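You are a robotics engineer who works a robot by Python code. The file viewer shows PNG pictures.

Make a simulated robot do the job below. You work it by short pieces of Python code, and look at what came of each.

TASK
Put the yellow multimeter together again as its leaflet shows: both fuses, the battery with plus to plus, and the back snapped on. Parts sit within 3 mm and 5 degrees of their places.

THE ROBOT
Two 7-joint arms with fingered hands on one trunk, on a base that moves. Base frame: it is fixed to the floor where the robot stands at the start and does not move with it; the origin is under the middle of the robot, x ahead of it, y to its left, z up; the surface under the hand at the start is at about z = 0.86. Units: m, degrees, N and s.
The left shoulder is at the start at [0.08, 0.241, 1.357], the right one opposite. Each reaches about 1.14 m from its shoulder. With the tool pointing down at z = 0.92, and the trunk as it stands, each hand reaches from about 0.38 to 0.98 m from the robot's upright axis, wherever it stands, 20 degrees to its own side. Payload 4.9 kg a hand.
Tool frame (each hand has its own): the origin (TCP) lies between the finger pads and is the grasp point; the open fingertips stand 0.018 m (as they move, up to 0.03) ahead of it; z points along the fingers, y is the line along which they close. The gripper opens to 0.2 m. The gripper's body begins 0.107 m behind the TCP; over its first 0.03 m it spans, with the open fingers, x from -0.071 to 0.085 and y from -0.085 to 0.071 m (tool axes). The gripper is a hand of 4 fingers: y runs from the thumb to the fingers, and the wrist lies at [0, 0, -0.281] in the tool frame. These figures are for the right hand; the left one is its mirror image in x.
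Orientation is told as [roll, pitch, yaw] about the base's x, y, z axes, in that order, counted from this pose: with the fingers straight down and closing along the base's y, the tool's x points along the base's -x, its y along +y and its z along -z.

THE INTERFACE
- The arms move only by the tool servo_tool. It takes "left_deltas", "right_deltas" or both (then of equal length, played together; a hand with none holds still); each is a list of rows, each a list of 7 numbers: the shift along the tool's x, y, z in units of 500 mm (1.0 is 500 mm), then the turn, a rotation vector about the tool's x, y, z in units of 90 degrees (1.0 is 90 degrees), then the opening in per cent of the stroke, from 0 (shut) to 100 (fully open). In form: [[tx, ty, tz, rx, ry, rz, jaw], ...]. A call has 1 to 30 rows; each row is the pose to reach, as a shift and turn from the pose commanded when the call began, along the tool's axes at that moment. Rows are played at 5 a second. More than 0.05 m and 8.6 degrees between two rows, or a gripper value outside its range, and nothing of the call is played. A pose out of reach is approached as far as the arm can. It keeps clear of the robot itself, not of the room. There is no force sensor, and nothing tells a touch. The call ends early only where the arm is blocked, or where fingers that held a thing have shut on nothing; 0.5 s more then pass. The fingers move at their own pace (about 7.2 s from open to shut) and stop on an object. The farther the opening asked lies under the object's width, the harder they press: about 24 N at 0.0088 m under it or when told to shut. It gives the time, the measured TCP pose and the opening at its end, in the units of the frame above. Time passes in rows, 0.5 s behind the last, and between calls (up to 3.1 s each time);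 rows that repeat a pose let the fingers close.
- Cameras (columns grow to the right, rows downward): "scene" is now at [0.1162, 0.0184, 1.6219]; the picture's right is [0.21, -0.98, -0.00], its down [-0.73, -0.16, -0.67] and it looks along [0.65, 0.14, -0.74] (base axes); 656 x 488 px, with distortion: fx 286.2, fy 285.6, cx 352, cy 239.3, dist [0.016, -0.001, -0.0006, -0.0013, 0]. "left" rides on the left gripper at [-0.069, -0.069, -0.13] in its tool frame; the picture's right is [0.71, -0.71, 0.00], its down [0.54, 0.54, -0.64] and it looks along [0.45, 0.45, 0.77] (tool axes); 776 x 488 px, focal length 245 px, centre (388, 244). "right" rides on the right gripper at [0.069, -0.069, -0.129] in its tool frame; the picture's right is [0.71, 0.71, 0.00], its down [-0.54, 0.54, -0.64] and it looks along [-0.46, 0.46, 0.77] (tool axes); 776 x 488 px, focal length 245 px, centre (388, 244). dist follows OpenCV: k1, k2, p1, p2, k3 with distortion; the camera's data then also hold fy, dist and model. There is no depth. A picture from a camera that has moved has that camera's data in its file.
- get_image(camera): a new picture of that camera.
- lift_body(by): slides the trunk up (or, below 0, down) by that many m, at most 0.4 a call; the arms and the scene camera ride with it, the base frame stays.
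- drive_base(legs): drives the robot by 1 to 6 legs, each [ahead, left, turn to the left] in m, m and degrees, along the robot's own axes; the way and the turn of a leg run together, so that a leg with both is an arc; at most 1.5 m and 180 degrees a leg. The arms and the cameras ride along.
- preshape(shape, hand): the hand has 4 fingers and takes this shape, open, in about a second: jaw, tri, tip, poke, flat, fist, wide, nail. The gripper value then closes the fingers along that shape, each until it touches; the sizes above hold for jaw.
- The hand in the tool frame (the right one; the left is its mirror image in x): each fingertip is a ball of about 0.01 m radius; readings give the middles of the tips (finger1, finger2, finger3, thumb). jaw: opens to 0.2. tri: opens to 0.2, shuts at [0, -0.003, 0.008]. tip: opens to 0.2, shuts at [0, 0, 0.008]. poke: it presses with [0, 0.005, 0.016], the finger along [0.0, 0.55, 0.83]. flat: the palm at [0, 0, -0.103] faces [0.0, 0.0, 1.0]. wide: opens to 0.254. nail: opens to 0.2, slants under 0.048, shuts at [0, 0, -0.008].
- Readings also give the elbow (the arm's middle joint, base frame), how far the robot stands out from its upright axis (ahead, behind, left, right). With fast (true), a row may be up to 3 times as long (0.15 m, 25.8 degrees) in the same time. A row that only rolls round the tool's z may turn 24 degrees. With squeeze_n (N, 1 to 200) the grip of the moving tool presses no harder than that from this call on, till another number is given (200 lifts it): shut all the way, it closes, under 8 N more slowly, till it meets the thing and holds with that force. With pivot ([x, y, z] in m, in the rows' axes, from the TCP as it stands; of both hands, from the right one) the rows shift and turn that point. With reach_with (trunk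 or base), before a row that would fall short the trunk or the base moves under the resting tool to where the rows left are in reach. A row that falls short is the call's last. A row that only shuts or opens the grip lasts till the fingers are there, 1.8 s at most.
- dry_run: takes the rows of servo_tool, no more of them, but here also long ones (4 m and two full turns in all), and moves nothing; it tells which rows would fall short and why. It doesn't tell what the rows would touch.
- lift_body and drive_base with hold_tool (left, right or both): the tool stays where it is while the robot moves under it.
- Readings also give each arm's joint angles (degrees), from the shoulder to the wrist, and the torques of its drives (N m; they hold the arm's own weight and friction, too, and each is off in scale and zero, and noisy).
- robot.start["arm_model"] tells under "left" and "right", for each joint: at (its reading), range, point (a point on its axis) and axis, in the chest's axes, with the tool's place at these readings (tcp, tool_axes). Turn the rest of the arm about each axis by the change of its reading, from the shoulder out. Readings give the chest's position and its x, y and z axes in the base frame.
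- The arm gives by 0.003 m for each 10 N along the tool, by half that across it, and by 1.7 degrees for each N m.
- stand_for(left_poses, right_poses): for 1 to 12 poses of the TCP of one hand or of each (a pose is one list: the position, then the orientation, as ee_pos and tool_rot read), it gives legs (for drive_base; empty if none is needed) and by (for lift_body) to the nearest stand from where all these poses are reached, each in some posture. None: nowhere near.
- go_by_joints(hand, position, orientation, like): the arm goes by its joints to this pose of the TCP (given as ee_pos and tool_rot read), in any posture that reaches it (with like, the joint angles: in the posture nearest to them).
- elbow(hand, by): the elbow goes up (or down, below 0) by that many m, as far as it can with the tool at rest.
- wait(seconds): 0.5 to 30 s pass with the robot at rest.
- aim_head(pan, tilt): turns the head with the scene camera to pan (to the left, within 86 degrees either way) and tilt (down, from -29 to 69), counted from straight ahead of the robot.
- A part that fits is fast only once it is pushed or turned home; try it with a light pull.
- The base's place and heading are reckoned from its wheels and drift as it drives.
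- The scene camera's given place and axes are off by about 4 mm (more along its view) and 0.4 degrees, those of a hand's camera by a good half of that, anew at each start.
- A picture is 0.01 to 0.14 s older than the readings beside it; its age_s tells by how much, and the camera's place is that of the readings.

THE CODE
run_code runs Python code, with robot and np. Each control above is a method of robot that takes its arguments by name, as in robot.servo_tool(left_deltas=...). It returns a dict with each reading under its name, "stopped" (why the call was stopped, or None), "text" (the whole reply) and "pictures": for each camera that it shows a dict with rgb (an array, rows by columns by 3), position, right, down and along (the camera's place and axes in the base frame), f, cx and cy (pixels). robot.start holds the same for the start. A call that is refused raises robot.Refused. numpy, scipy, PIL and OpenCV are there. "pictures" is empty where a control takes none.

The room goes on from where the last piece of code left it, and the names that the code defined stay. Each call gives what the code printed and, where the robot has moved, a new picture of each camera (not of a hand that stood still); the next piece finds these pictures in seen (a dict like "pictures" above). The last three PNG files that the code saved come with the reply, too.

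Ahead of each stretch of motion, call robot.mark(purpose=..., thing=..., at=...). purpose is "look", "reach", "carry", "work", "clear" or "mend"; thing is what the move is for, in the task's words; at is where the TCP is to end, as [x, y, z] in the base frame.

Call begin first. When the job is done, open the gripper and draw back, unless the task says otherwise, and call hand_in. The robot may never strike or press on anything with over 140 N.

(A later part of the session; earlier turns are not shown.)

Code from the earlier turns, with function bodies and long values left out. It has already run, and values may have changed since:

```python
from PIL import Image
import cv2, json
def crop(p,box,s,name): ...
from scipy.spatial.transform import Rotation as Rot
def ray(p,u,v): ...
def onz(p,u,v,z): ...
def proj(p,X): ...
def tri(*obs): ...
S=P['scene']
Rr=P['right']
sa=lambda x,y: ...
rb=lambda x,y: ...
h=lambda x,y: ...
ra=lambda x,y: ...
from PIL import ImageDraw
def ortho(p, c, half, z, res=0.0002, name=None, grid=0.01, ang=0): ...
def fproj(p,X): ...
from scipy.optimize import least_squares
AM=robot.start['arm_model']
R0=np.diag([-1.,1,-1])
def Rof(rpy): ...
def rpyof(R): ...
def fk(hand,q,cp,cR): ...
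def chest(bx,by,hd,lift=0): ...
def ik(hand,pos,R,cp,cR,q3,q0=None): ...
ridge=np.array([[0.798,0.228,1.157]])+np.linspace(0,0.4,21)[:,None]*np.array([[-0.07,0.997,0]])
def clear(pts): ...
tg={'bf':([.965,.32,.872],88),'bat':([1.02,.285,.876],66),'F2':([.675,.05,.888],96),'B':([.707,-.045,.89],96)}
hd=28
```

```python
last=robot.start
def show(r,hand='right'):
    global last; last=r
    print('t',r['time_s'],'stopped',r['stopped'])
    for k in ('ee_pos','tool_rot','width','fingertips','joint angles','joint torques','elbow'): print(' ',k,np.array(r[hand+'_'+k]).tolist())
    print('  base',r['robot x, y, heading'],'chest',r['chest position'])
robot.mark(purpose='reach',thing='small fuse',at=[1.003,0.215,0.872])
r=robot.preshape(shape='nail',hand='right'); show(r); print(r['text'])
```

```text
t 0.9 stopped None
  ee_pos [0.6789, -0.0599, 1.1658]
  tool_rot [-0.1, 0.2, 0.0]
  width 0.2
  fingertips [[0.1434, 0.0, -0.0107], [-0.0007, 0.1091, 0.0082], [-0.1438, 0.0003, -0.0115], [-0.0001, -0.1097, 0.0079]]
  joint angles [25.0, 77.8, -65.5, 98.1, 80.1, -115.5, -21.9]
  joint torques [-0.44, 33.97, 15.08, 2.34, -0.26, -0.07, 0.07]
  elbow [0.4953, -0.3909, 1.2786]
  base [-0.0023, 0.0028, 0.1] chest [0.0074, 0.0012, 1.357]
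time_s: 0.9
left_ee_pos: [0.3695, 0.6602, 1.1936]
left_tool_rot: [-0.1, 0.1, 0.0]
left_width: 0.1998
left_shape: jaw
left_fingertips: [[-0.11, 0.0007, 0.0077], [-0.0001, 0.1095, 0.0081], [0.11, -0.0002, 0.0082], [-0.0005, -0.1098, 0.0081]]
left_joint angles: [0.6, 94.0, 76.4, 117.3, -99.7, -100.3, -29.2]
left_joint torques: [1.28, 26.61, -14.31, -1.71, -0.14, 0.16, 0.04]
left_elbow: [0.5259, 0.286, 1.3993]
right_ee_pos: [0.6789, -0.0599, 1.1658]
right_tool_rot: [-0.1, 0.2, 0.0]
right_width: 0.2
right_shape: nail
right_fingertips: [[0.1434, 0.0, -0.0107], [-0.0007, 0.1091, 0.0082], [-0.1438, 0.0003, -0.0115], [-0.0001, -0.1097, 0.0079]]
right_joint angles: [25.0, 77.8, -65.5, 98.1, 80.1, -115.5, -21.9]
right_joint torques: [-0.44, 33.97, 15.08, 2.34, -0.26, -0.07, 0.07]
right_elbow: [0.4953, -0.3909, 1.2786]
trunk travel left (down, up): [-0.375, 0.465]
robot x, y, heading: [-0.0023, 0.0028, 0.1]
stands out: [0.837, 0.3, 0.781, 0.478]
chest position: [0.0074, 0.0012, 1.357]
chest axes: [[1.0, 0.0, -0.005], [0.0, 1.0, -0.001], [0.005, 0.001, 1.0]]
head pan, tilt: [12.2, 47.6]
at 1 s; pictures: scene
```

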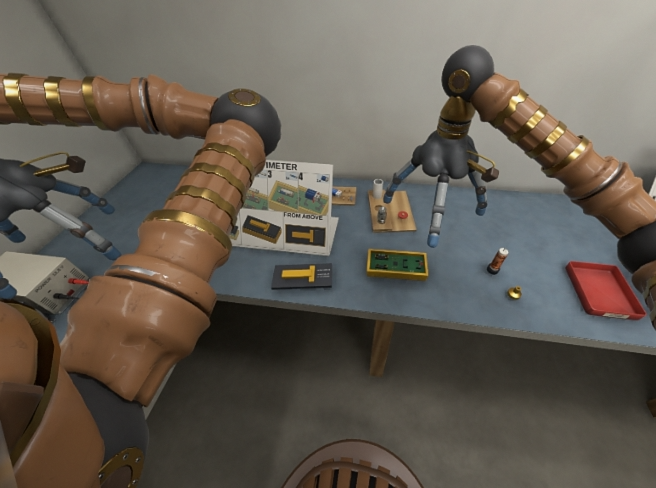

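```python
from scipy.spatial.transform import Slerp
from scipy.interpolate import CubicSpline
cmd={'right':[np.array(last['right_ee_pos']),Rof(last['right_tool_rot']),100.]}
def sync(hand='right'):
    cmd[hand][0]=np.array(last[hand+'_ee_pos']); cmd[hand][1]=Rof(last[hand+'_tool_rot'])
def plan(wps,step=0.035,turn=7.0,hand='right',nmin=2,rnd=0.0):
    p0,Rc,_=cmd[hand]
    ps=[p0]+[np.array(w[0],float) for w in wps]; Rs=[Rc]
    for w in wps: Rs.append(Rs[-1] if w[1] is None else (np.array(w[1]) if np.ndim(w[1])==2 else Rof(w[1])))
    L=[max(np.linalg.norm(ps[i+1]-ps[i])/step,np.degrees(Rot.from_matrix(Rs[i].T@Rs[i+1]).magnitude())/turn,1e-3) for i in range(len(wps))]
    s=np.r_[0,np.cumsum(L)]; n=max(nmin,int(np.ceil(s[-1]+1)))
    v=np.ones(n); 
    if n>2: v[0]=v[-1]=0.5
    u=np.clip(np.cumsum(v)/v.sum()*s[-1],0,s[-1]); ps=np.array(ps)
    f=lambda x:np.array([np.interp(x,s,ps[:,k]) for k in range(3)]).T
    sl=Slerp(s,Rot.from_matrix(np.array(Rs))); out=[]
    for x in u:
        w=min(rnd,x,s[-1]-x)
        out.append((f(np.linspace(x-w,x+w,9)).mean(0),sl(x).as_matrix()))
    return out
def rows_of(path,jaw,hand='right'):
    p0,Rc,j=cmd[hand]; j=j if jaw is None else jaw
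    js=j if hasattr(j,'__len__') else [j]*len(path)
    return [[*map(float,Rc.T@(p-p0)/0.5),*map(float,Rot.from_matrix(Rc.T@R).as_rotvec(degrees=True)/90),float(jj)] for (p,R),jj in zip(path,js)]
def play(path,jaw=None,hand='right',quiet=False,**kw):
    rows=rows_of(path,jaw,hand); assert len(rows)<=30,len(rows)
    r=robot.servo_tool(**{hand+'_deltas':rows},**kw)
    global last; last=r
    cmd[hand]=[path[-1][0].copy(),path[-1][1].copy(),rows[-1][6]]
    if not quiet: show(r,hand)
    if r['stopped']: print('STOPPED',r['text']); sync(hand)
    return r
def move(wps,jaw=None,step=0.035,turn=7.0,rnd=1.5,nmin=2,hand='right',**kw):
    return play(plan(wps,step,turn,hand,nmin,rnd),jaw,hand,**kw)
def dry(wps,jaw=None,step=0.035,turn=7.0,rnd=1.5,hand='right'):
    print(robot.dry_run(**{hand+'_deltas':rows_of(plan(wps,step,turn,hand,2,rnd),jaw,hand)})['text'])
robot.mark(purpose='reach',thing='small fuse',at=[0.95,0.24,1.226])
r=move([([0.80,-0.12,1.226],[0,0,0])],jaw=9,step=0.025)
if not r['stopped']:
    th=np.radians(30); V=np.array([[np.sin(th),-(1-np.cos(th))],[1-np.cos(th),np.sin(th)]])/th
    a,l=np.linalg.solve(V,[0.200,-0.059]); print(a,l)
    P1=r['pictures']; print(P1.keys())
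    r=robot.drive_base(legs=[[float(a),float(l),30]]); show(r); sync()
```

```text
t 3.6 stopped None
  ee_pos [0.8007, -0.12, 1.2284]
  tool_rot [0.0, 0.1, 0.1]
  width 0.0445
  fingertips [[0.1463, -0.0003, -0.013], [-0.0004, 0.0248, -0.0074], [-0.1454, -0.0001, -0.0128], [0.0003, -0.0352, -0.0047]]
  joint angles [25.8, 97.1, -78.7, 73.5, 93.5, -102.5, -41.3]
  joint torques [-0.2, 37.85, 14.98, -1.05, -0.13, 0.07, 0.04]
  elbow [0.4964, -0.3964, 1.4203]
  base [-0.0023, 0.0028, 0.1] chest [0.0074, 0.0016, 1.3564]
0.17996355945122086 -0.11000574594258421
dict_keys([])
t 6.2 stopped None
  ee_pos [0.9585, 0.2315, 1.2266]
  tool_rot [0.1, 0.0, 29.7]
  width 0.0181
  fingertips [[0.1463, -0.0003, -0.013], [-0.0004, 0.0191, -0.0075], [-0.1454, -0.0001, -0.0128], [-0.0001, -0.0194, -0.0083]]
  joint angles [25.7, 97.1, -78.8, 73.4, 93.5, -102.5, -41.3]
  joint torques [0.6, 39.32, 15.26, 0.42, 0.0, 0.02, 0.04]
  elbow [0.8288, -0.1584, 1.4184]
  base [0.2022, -0.061, 29.7] chest [0.2087, -0.0538, 1.3557]
at 6 s; pictures: scene, right, left
```

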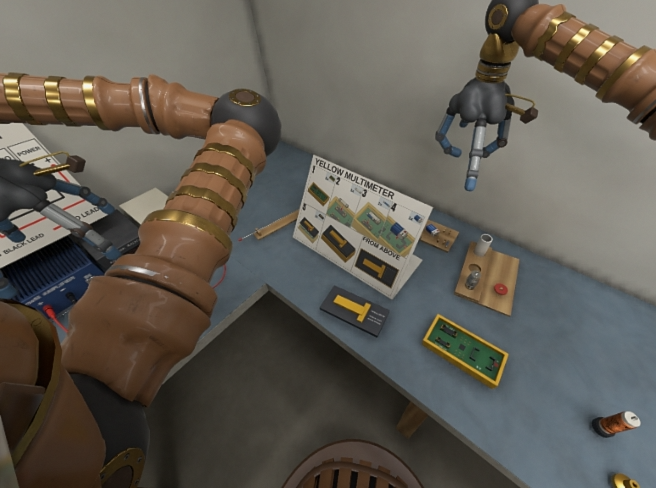

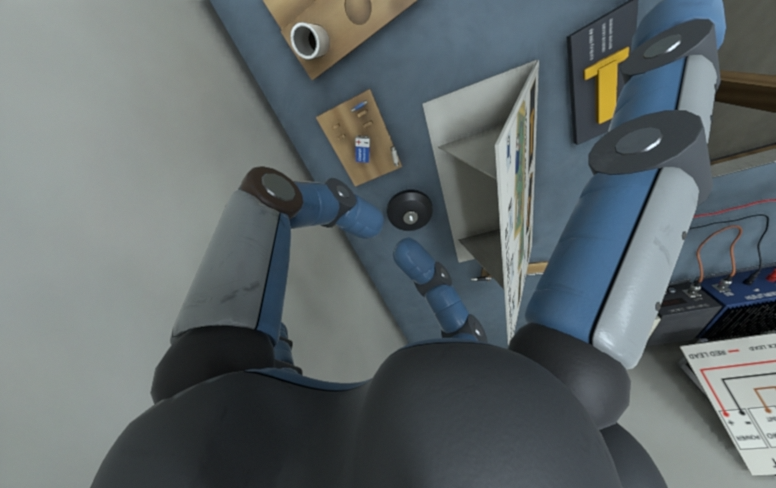

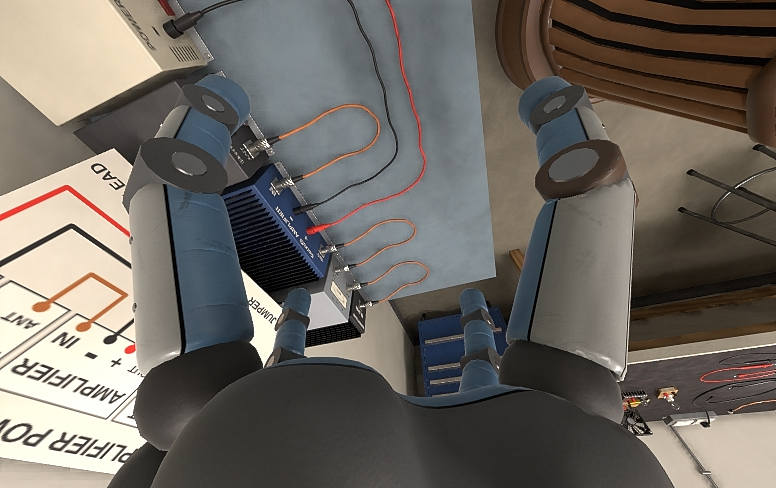

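```python
def snap(cam,n=6):
    ims=[]
    for i in range(n):
        r=robot.get_image(camera=cam); p=r['pictures'][cam]; ims.append(p['rgb'].astype(float))
    p=dict(p); p['sd']=float(np.std(ims,0).mean()); p['rgb']=np.mean(ims,0).round().astype(np.uint8); return p
S2=snap('scene',3); R2=snap('right',3); print(S2['sd'],R2['sd'])
print({k:v for k,v in R2.items() if k!='rgb'})
src=np.float32([[313,154],[433,205],[391,299],[292,237]]); dst=np.float32([[0,0],[1400,0],[1400,1000],[0,1000]])
Image.fromarray(cv2.warpPerspective(S2['rgb'],cv2.getPerspectiveTransform(src,dst),(1400,1000),flags=cv2.INTER_LANCZOS4)).save('a.png')
ortho(R2,(1.02,0.27),(0.10,0.11),0.868,res=0.0002,name='b.png',grid=0.01)
crop(R2,(290,10,690,350),3,'c.png')
print('ridge R',tri((S2,433,205),(R2,495,145)),'ridge L',tri((S2,313,154),(R2,508,349)))
print('foot',tri((S2,391,299),(R2,540,61)),'back foot',tri((S2,422,263),(R2,422,103)))
```

```text
0.5377452433492383 2.3599685842231755
{'position': array([0.9323, 0.1371, 1.3579]), 'right': array([-0.9644,  0.2643,  0.0018]), 'down': array([0.2039, 0.7397, 0.6413]), 'along': array([ 0.1682,  0.6189, -0.7672]), 'f': 245.0, 'cx': 388.0, 'cy': 244.0, 'age_s': 0.076, 'sd': 2.3599685842231755}
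ridge R (array([0.8568, 0.2349, 1.1271]), [0.0002, 0.0002]) ridge L (array([0.826 , 0.6594, 1.117 ]), [0.0, 0.0])
foot (array([0.7017, 0.2252, 0.8635]), [0.0034, 0.0034]) back foot (array([0.8952, 0.2367, 0.8431]), [0.0045, 0.0045])
at 6 s; pictures: a.png, b.png, c.png
```

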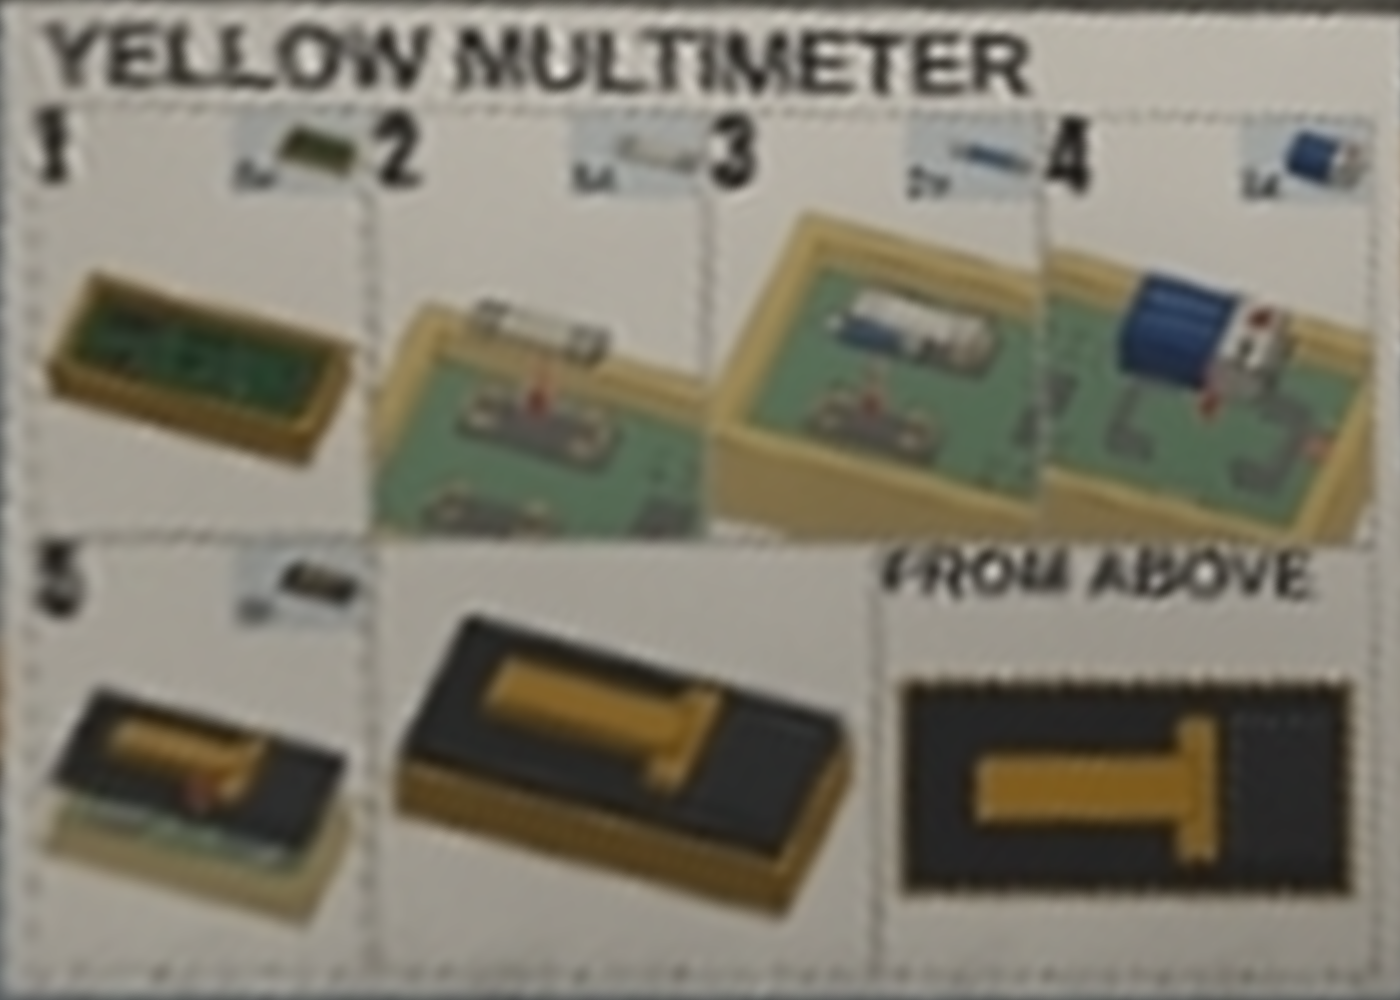

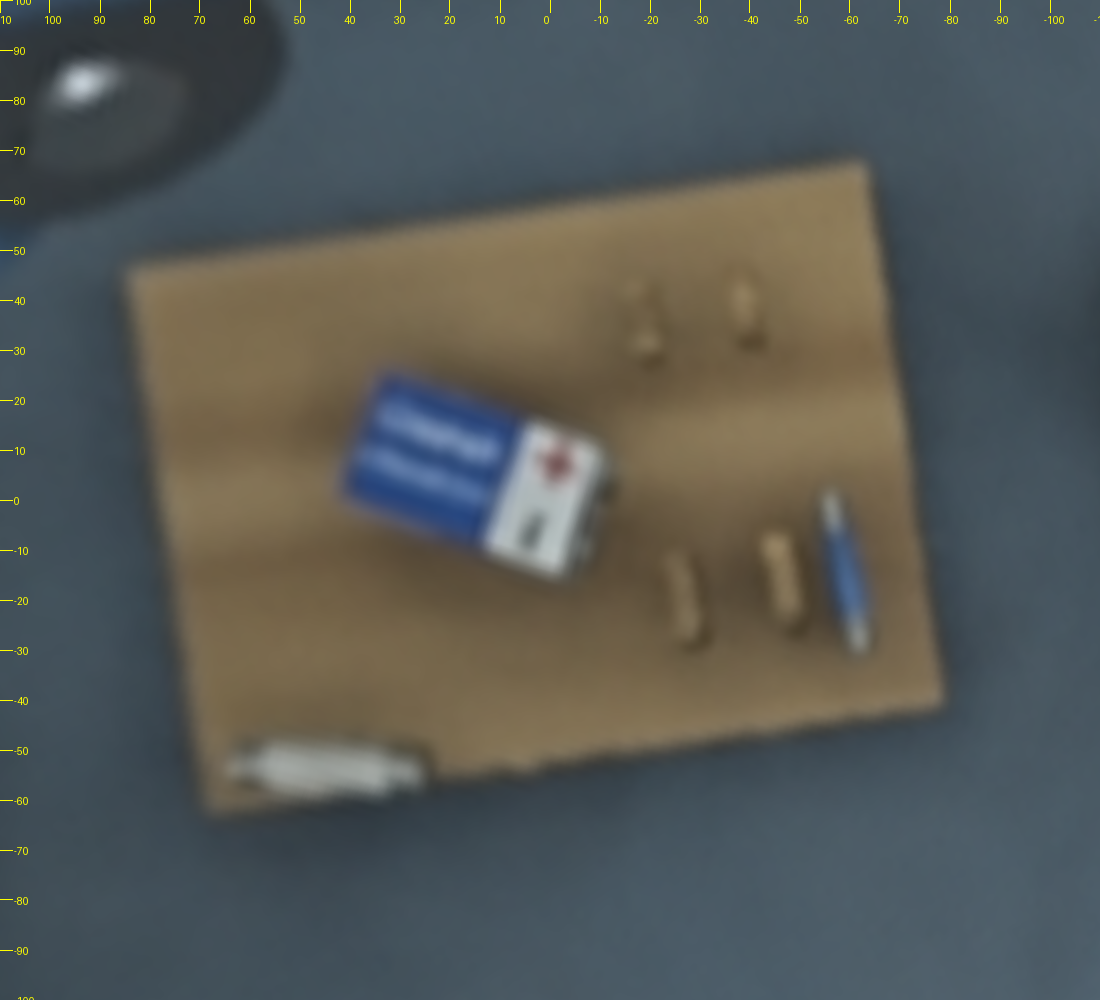

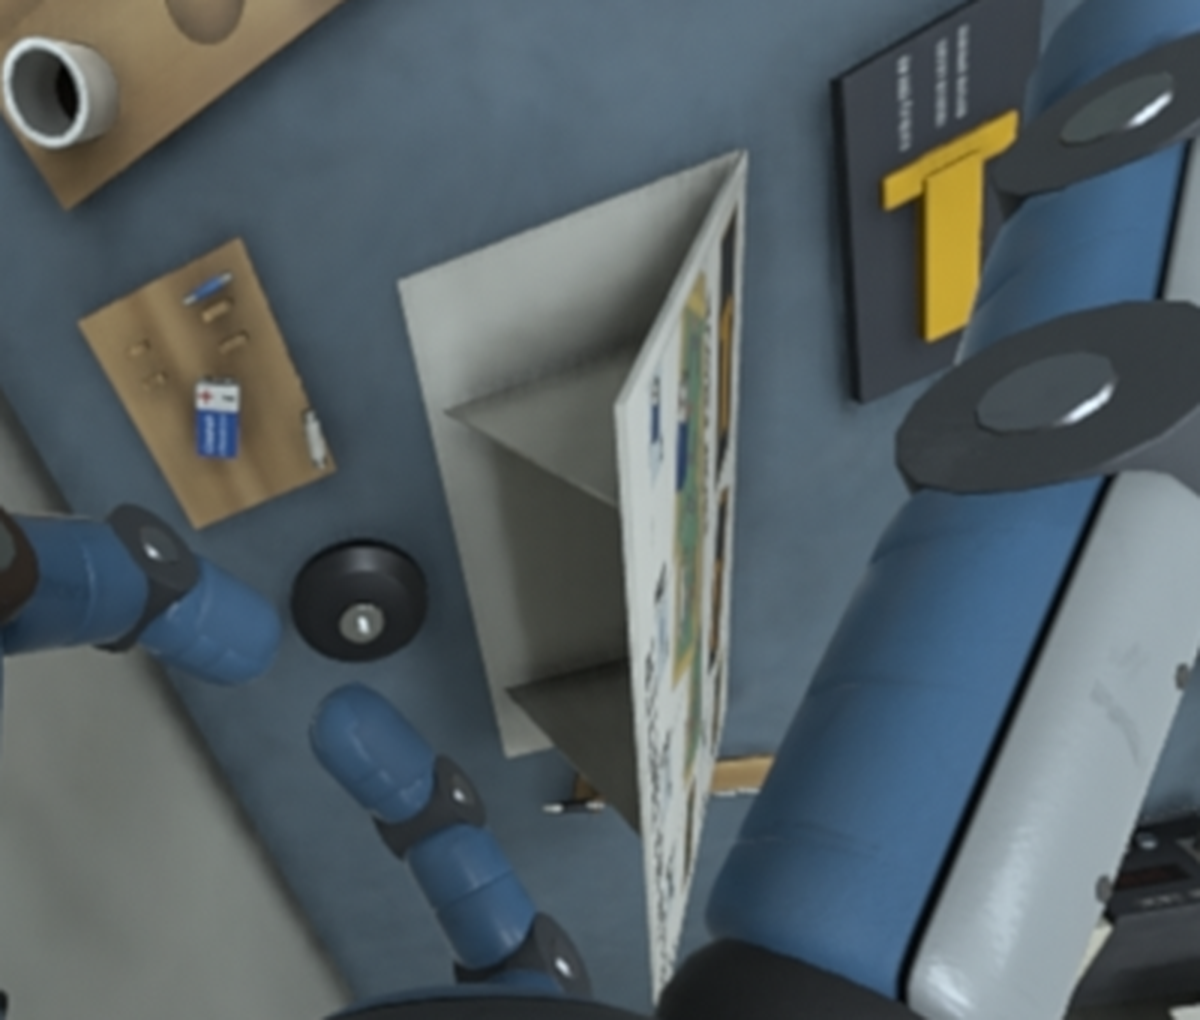

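```python
crop(R2,(320,130,460,300),7,'a.png')
crop(S2,(410,300,520,400),10,'b.png')
crop(S,(360,240,436,286),16,'c.png')
print('stud top',tri((R2,290+364/3-.5,10+626/3-.5),(Rr,*ra(928,580))))
print('nut',tri((R2,290+361/3-.5,10+623/3-.5),(Rr,*ra(920,547))))
print('bigfuse',tri((R2,290+315/3-.5,10+439/3-.5),(Rr,*ra(637,329))))
print('board corners',tri((R2,290+335/3-.5,10+472/3-.5),(Rr,*ra(712,335))),tri((R2,290+197/3-.5,10+529/3-.5),(Rr,*ra(505,495))),tri((R2,290+78/3-.5,10+322/3-.5),(Rr,*ra(130,333))))
```

```text
stud top (array([0.9617, 0.4495, 0.9007]), [0.0028, 0.0028])
nut (array([0.9651, 0.4559, 0.8848]), [0.0017, 0.0017])
bigfuse (array([0.9649, 0.3139, 0.8716]), [0.0018, 0.0018])
board corners (array([0.9579, 0.3433, 0.8619]), [0.0017, 0.0017]) (array([1.0644, 0.3577, 0.8649]), [0.0024, 0.0024]) (array([1.0866, 0.2091, 0.8648]), [0.0023, 0.0023])
at 6 s; pictures: a.png, b.png, c.png
```

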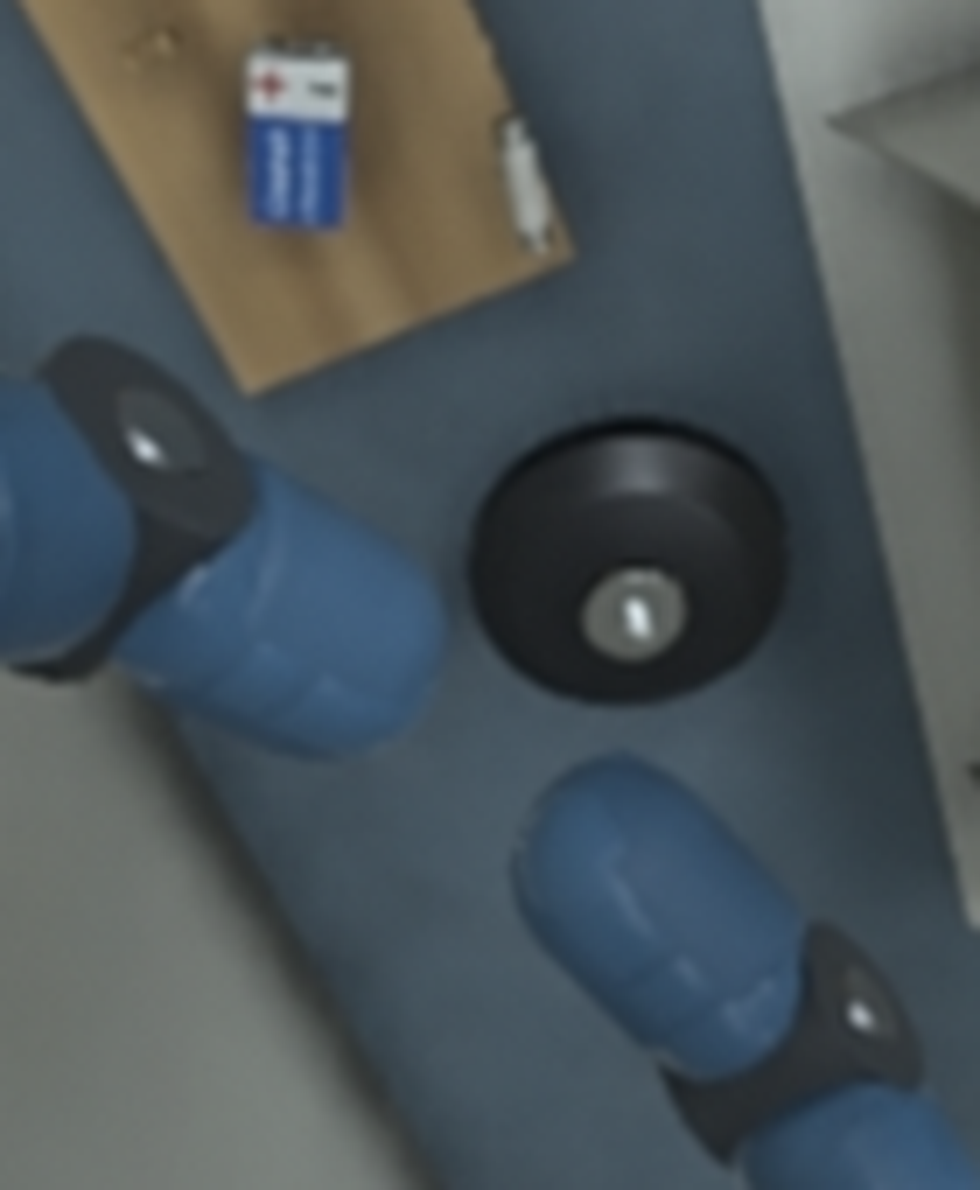

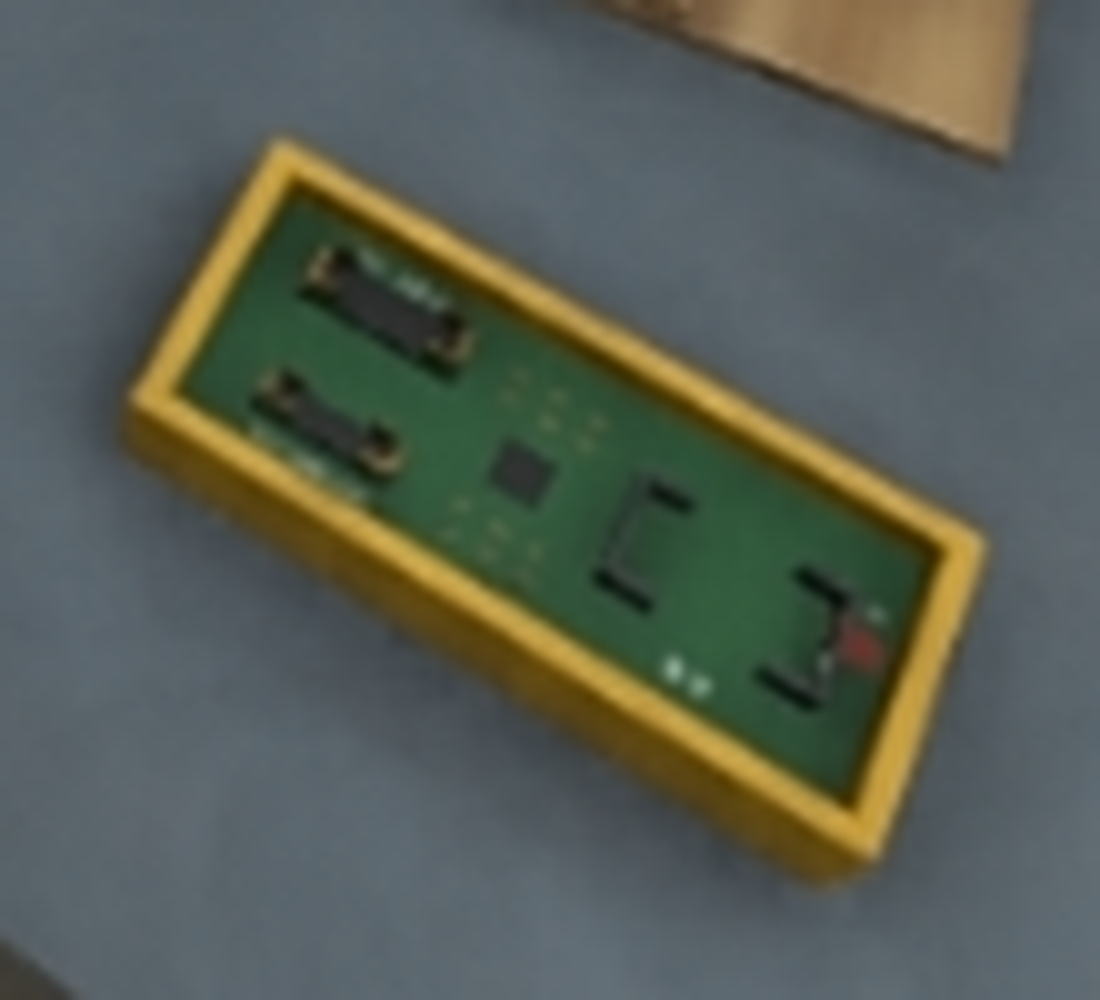

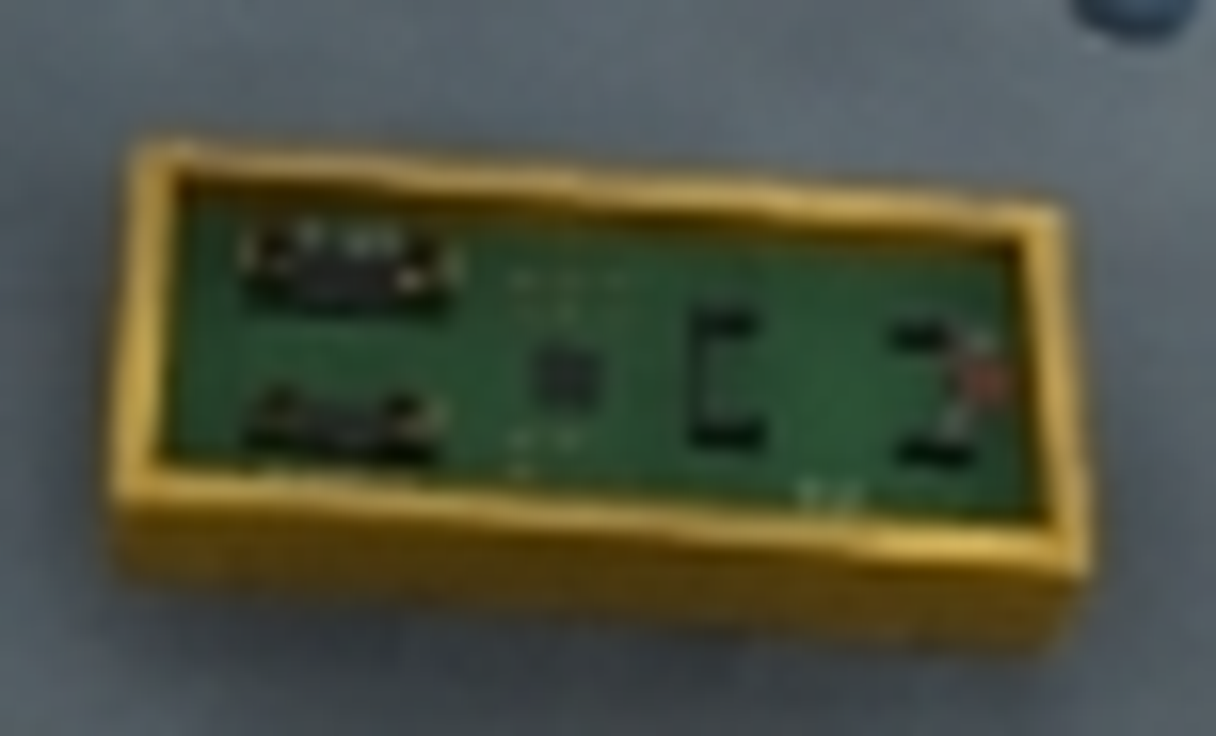

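```python
r7=lambda x,y:(320+x/7-.5,130+y/7-.5)
pts=np.array([onz(R2,*r7(*uv),0.866) for uv in [(468,570),(790,550),(625,706),(510,470),(750,465),(510,660),(745,655)]])
s=least_squares(lambda c:np.linalg.norm(pts[:,:2]-c[:2],axis=1)-c[2],[.96,.45,.05]); print('magnet',s.x)
for n,uv in [('nut',(634,614)),('stud',(640,630))]:
    o,d=ray(R2,*r7(*uv)); print(n,o+d*(s.x[1]-o[1])/d[1])
# wall corner from two scene views (vertical line)
def az(p,uvs):
    return np.array(p['position'][:2]),np.mean([ray(p,*uv)[1][:2]/np.linalg.norm(ray(p,*uv)[1][:2]) for uv in uvs],0)
o1,d1=az(S,[(25,25),(60,65),(100,112)]); o2,d2=az(S2,[(255,20),(263,60),(272,105)])
t=np.linalg.solve(np.c_[d1,-d2],o2-o1); print('wall corner',o1+t[0]*d1)
A0,A1=np.array([0.7025,0.226,0.86]),np.array([0.857,0.236,1.127]); dl=np.array([-0.031,0.425,0])
leaf=np.array([A0+a*(A1-A0)+b*dl for a in np.linspace(0,1,25) for b in np.linspace(0,1,35)])
gus=np.array([A0+a*(A1-A0)*0.7+c*(1-a)*np.array([0.18,0.012,0])+b*dl for a in np.linspace(0,1,15) for c in np.linspace(0,1,10) for b in (0.2,0.8)])
leaf=np.r_[leaf,gus]
def hand_spheres(p,R,half=0.04):
    sp=[([0,0,-0.135],0.075),([0,0,-0.2],0.04),([0,0,-0.24],0.04),([0,0,-0.281],0.045),([0.075,-0.075,-0.14],0.025)]
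    for sg in(1,-1):
        for t in np.linspace(0,1,8):
            sp.append(([sg*(0.055+t*0.091),0,-0.11+t*0.097],0.013))
            sp.append(([0,sg*(0.06+t*(half-0.06)),-0.11+t*0.118],0.015))
    return np.array([p+R@np.array(c) for c,_ in sp]),np.array([r for _,r in sp])
def chk(path,half=0.04):
    out=[]
    for p,R in path:
        C,rr=hand_spheres(p,R,half); out.append(np.min(np.linalg.norm(C[:,None]-leaf[None],axis=2).min(1)-rr))
    return np.round(out,3)
def cur_chest(): return np.array(last['chest position']),np.array(last['chest axes']).T
def armclear(p,R,q3s=(-70,-90,-110)):
    cp,cR=cur_chest()
    for q3 in q3s:
        q,e=ik('right',np.array(p),R,cp,cR,q3,last['right_joint angles']); pts=fk('right',q,cp,cR)[2]
        seg=pts[3]+np.linspace(0,1,40)[:,None]*(pts[5]-pts[3])
        print(q.round(0),round(e,4),'elbow',pts[3].round(2),'axis clearance',np.linalg.norm(seg[:,None]-leaf[None],axis=2).min().round(3))
def ori(yaw,pitch=0,roll=0):
    # pitch about the pinch axis (tool y), roll about tool x
    return Rof([0,0,yaw])@Rot.from_euler('x',roll,degrees=True).as_matrix()@Rot.from_euler('y',pitch,degrees=True).as_matrix()
Rg=ori(83,-6); print(Rg@np.array([-0.146,0,-0.013]),Rg@np.array([0,0,-0.281]),rpyof(Rg))
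armclear([0.967,0.314,0.883],Rg); armclear([0.985,0.305,0.99],Rg)
W=[([0.995,0.27,1.17],ori(58,-3)),([0.985,0.305,0.99],Rg)]
print(chk(plan(W,0.025,5,rnd=1.5),0.11),chk([(np.array([0.967,0.314,z]),Rg) for z in (0.99,0.95,0.92,0.883)]))
dry(W,step=0.025,turn=5)
```

```text
magnet [0.9653 0.4502 0.0546]
nut [0.9652 0.4502 0.8913]
stud [0.9639 0.4502 0.901 ]
wall corner [1.7564 2.2733]
[0.0175 0.1428 0.0282] [-0.0036 -0.0292  0.2795] [ 0. -6. 83.]
[  15.   64.  -70.   58.   59.  -86. -105.] 0.0 elbow [ 0.78 -0.09  1.17] axis clearance 0.082
[  17.   74.  -90.   58.   77.  -76. -101.] 0.0 elbow [ 0.8  -0.09  1.23] axis clearance 0.093
[  15.   85. -110.   58.   97.  -64. -100.] 0.0 elbow [ 0.81 -0.08  1.3 ] axis clearance 0.1
[  17.   72.  -70.   62.   66.  -92. -103.] 0.0 elbow [ 0.8  -0.1   1.23] axis clearance 0.163
[  19.   83.  -90.   62.   85.  -81. -100.] 0.0 elbow [ 0.82 -0.11  1.3 ] axis clearance 0.178
[  17.   94. -110.   62.  104.  -68. -101.] 0.0 elbow [ 0.82 -0.09  1.37] axis clearance 0.187
[0.087 0.079 0.071 0.063 0.056 0.047 0.038 0.03  0.031 0.036 0.04  0.045
 0.044 0.034 0.028] [0.038 0.046 0.051 0.038]
every row is in reach
right fingertips at the last pose, as now bent (base frame): [[0.966, 0.16, 0.989], [0.964, 0.307, 0.999], [1.001, 0.448, 1.019], [1.002, 0.302, 0.999]]
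at 6 s; pictures: scene
```

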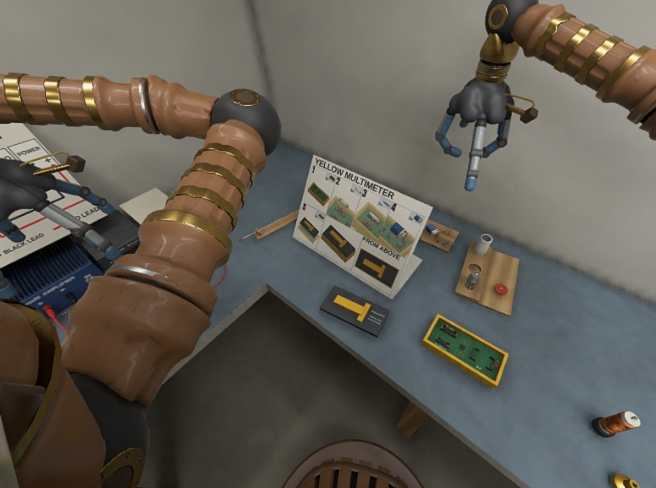

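```python
robot.mark(purpose='reach',thing='large fuse',at=[0.967,0.314,0.883])
r=robot.preshape(shape='tip',hand='right'); last=r; cmd['right'][2]=100
W=[([0.995,0.27,1.17],ori(58,-3)),([0.982,0.306,0.975],Rg)]
r=move(W,jaw=12,step=0.025,turn=5)
R3=snap('right',5); S3=snap('scene',1)
ortho(R3,(1.01,0.27),(0.08,0.10),0.871,res=0.00016,name='b.png',grid=0.01)
```

```text
t 10.8 stopped None
  ee_pos [0.9798, 0.3042, 0.9774]
  tool_rot [-0.1, -5.8, 83.2]
  width 0.0253
  fingertips [[0.145, -0.0001, -0.0127], [-0.0008, 0.0203, 0.0076], [-0.1451, 0.0003, -0.0125], [0.0001, -0.0223, 0.0072]]
  joint angles [19.9, 80.6, -88.0, 64.4, 81.2, -81.8, -99.1]
  joint torques [0.29, 41.13, 14.11, 3.06, -0.27, 0.45, 0.13]
  elbow [0.8204, -0.1152, 1.283]
  base [0.2022, -0.061, 29.7] chest [0.2079, -0.0555, 1.356]
at 11 s; pictures: scene, right, b.png
```

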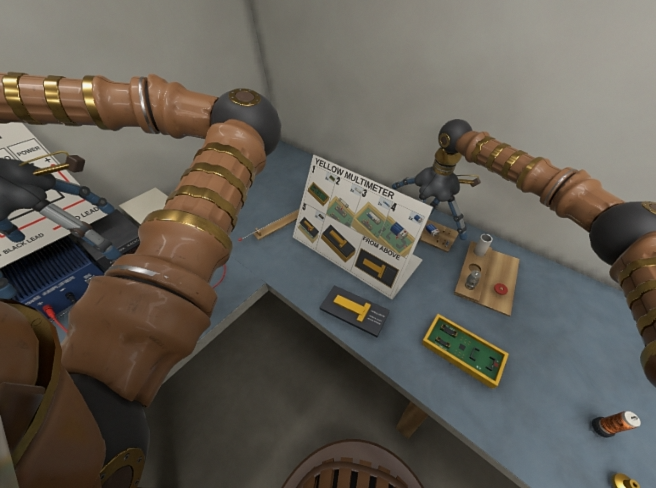

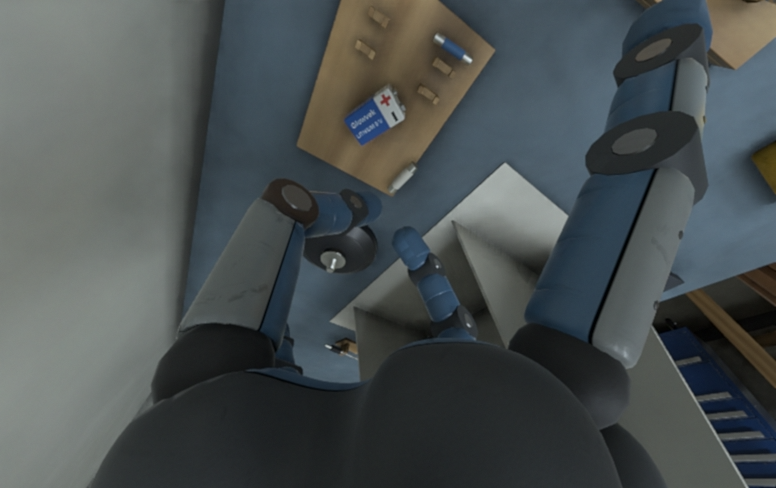

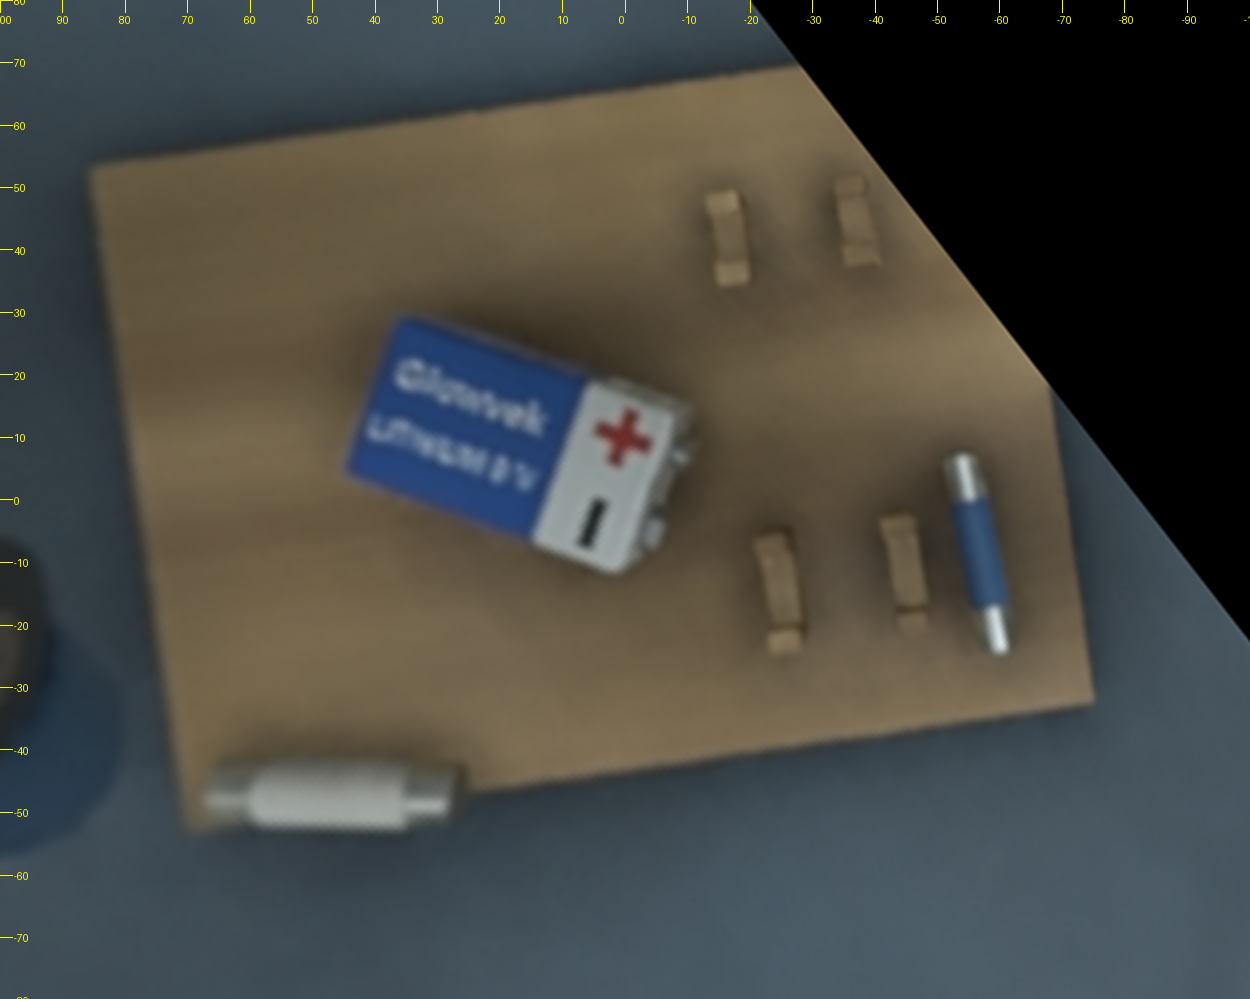

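```python
r=robot.get_image(camera='right'); print(r.keys()); print(r['text'][:1500])
def toolpose_from_cam(p):
    C=np.c_[p['right'],p['down'],p['along']]; R=C@MC.T
    u,_,vt=np.linalg.svd(R); R=u@vt
    return np.array(p['position'])-R@MP,R
Rt=Rof(robot.start['right_tool_rot']); MC=Rt.T@np.c_[Rr['right'],Rr['down'],Rr['along']]; MP=Rt.T@(Rr['position']-np.array(robot.start['right_ee_pos'])); print(MC,MP)
for p in (R2,R3,r['pictures']['right']):
    a,b=toolpose_from_cam(p); print(a,rpyof(b))
def zoom(p,box,s,name=None,marks=(),circles=(),lines=(),gam=1.0):
    a=(255*(p['rgb']/255.)**gam).astype(np.uint8)
    im=Image.fromarray(a).crop(box); im=im.resize((int(im.width*s),int(im.height*s)),Image.BICUBIC); d=ImageDraw.Draw(im)
    T=lambda uv:((uv[0]+.5-box[0])*s,(uv[1]+.5-box[1])*s)
    for uv in marks:
        x,y=T(uv); d.line([(x-6,y),(x+6,y)],fill=(255,0,0)); d.line([(x,y-6),(x,y+6)],fill=(255,0,0))
    for X,rad in circles:
        v=X-p['position']; n=v/np.linalg.norm(v); a=np.cross(n,[0.3,0.5,0.8]); a/=np.linalg.norm(a); b=np.cross(n,a)
        t=np.linspace(0,2*np.pi,40)[:,None]; d.line([T(uv) for uv in fproj(p,X+rad*(np.cos(t)*a+np.sin(t)*b))],fill=(255,255,0))
    for Ls in lines: d.line([T(uv) for uv in fproj(p,np.array(Ls))],fill=(255,0,255))
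    if name: im.save(name)
    return lambda x,y:(box[0]+x/s-.5,box[1]+y/s-.5)
tp,tR=toolpose_from_cam(R3); ft=np.array(last['right_fingertips'])
z3=zoom(R3,(330,140,450,280),8,'a.png',circles=[(tp+tR@ft[i],0.01) for i in (1,3)],gam=0.7)
z3b=zoom(R3,(285,0,510,205),5,'b.png',gam=0.8)
z2=zoom(R2,(305,80,415,195),9,'c.png',gam=0.8)
```

```text
dict_keys(['stopped', 'text', 'taken', 'pictures'])
taken
[[ 0.7079 -0.5391 -0.4563]
 [ 0.7063  0.5415  0.4559]
 [ 0.0014 -0.645   0.764 ]] [ 0.0698 -0.0683 -0.1294]
[0.9586 0.2305 1.228 ] [-0.0713  0.3262 29.6086]
[0.9814 0.3046 0.9779] [-0.1645 -5.58   83.0872]
[0.9814 0.3046 0.9779] [-0.1645 -5.58   83.0872]
at 11 s; pictures: a.png, b.png, c.png
```

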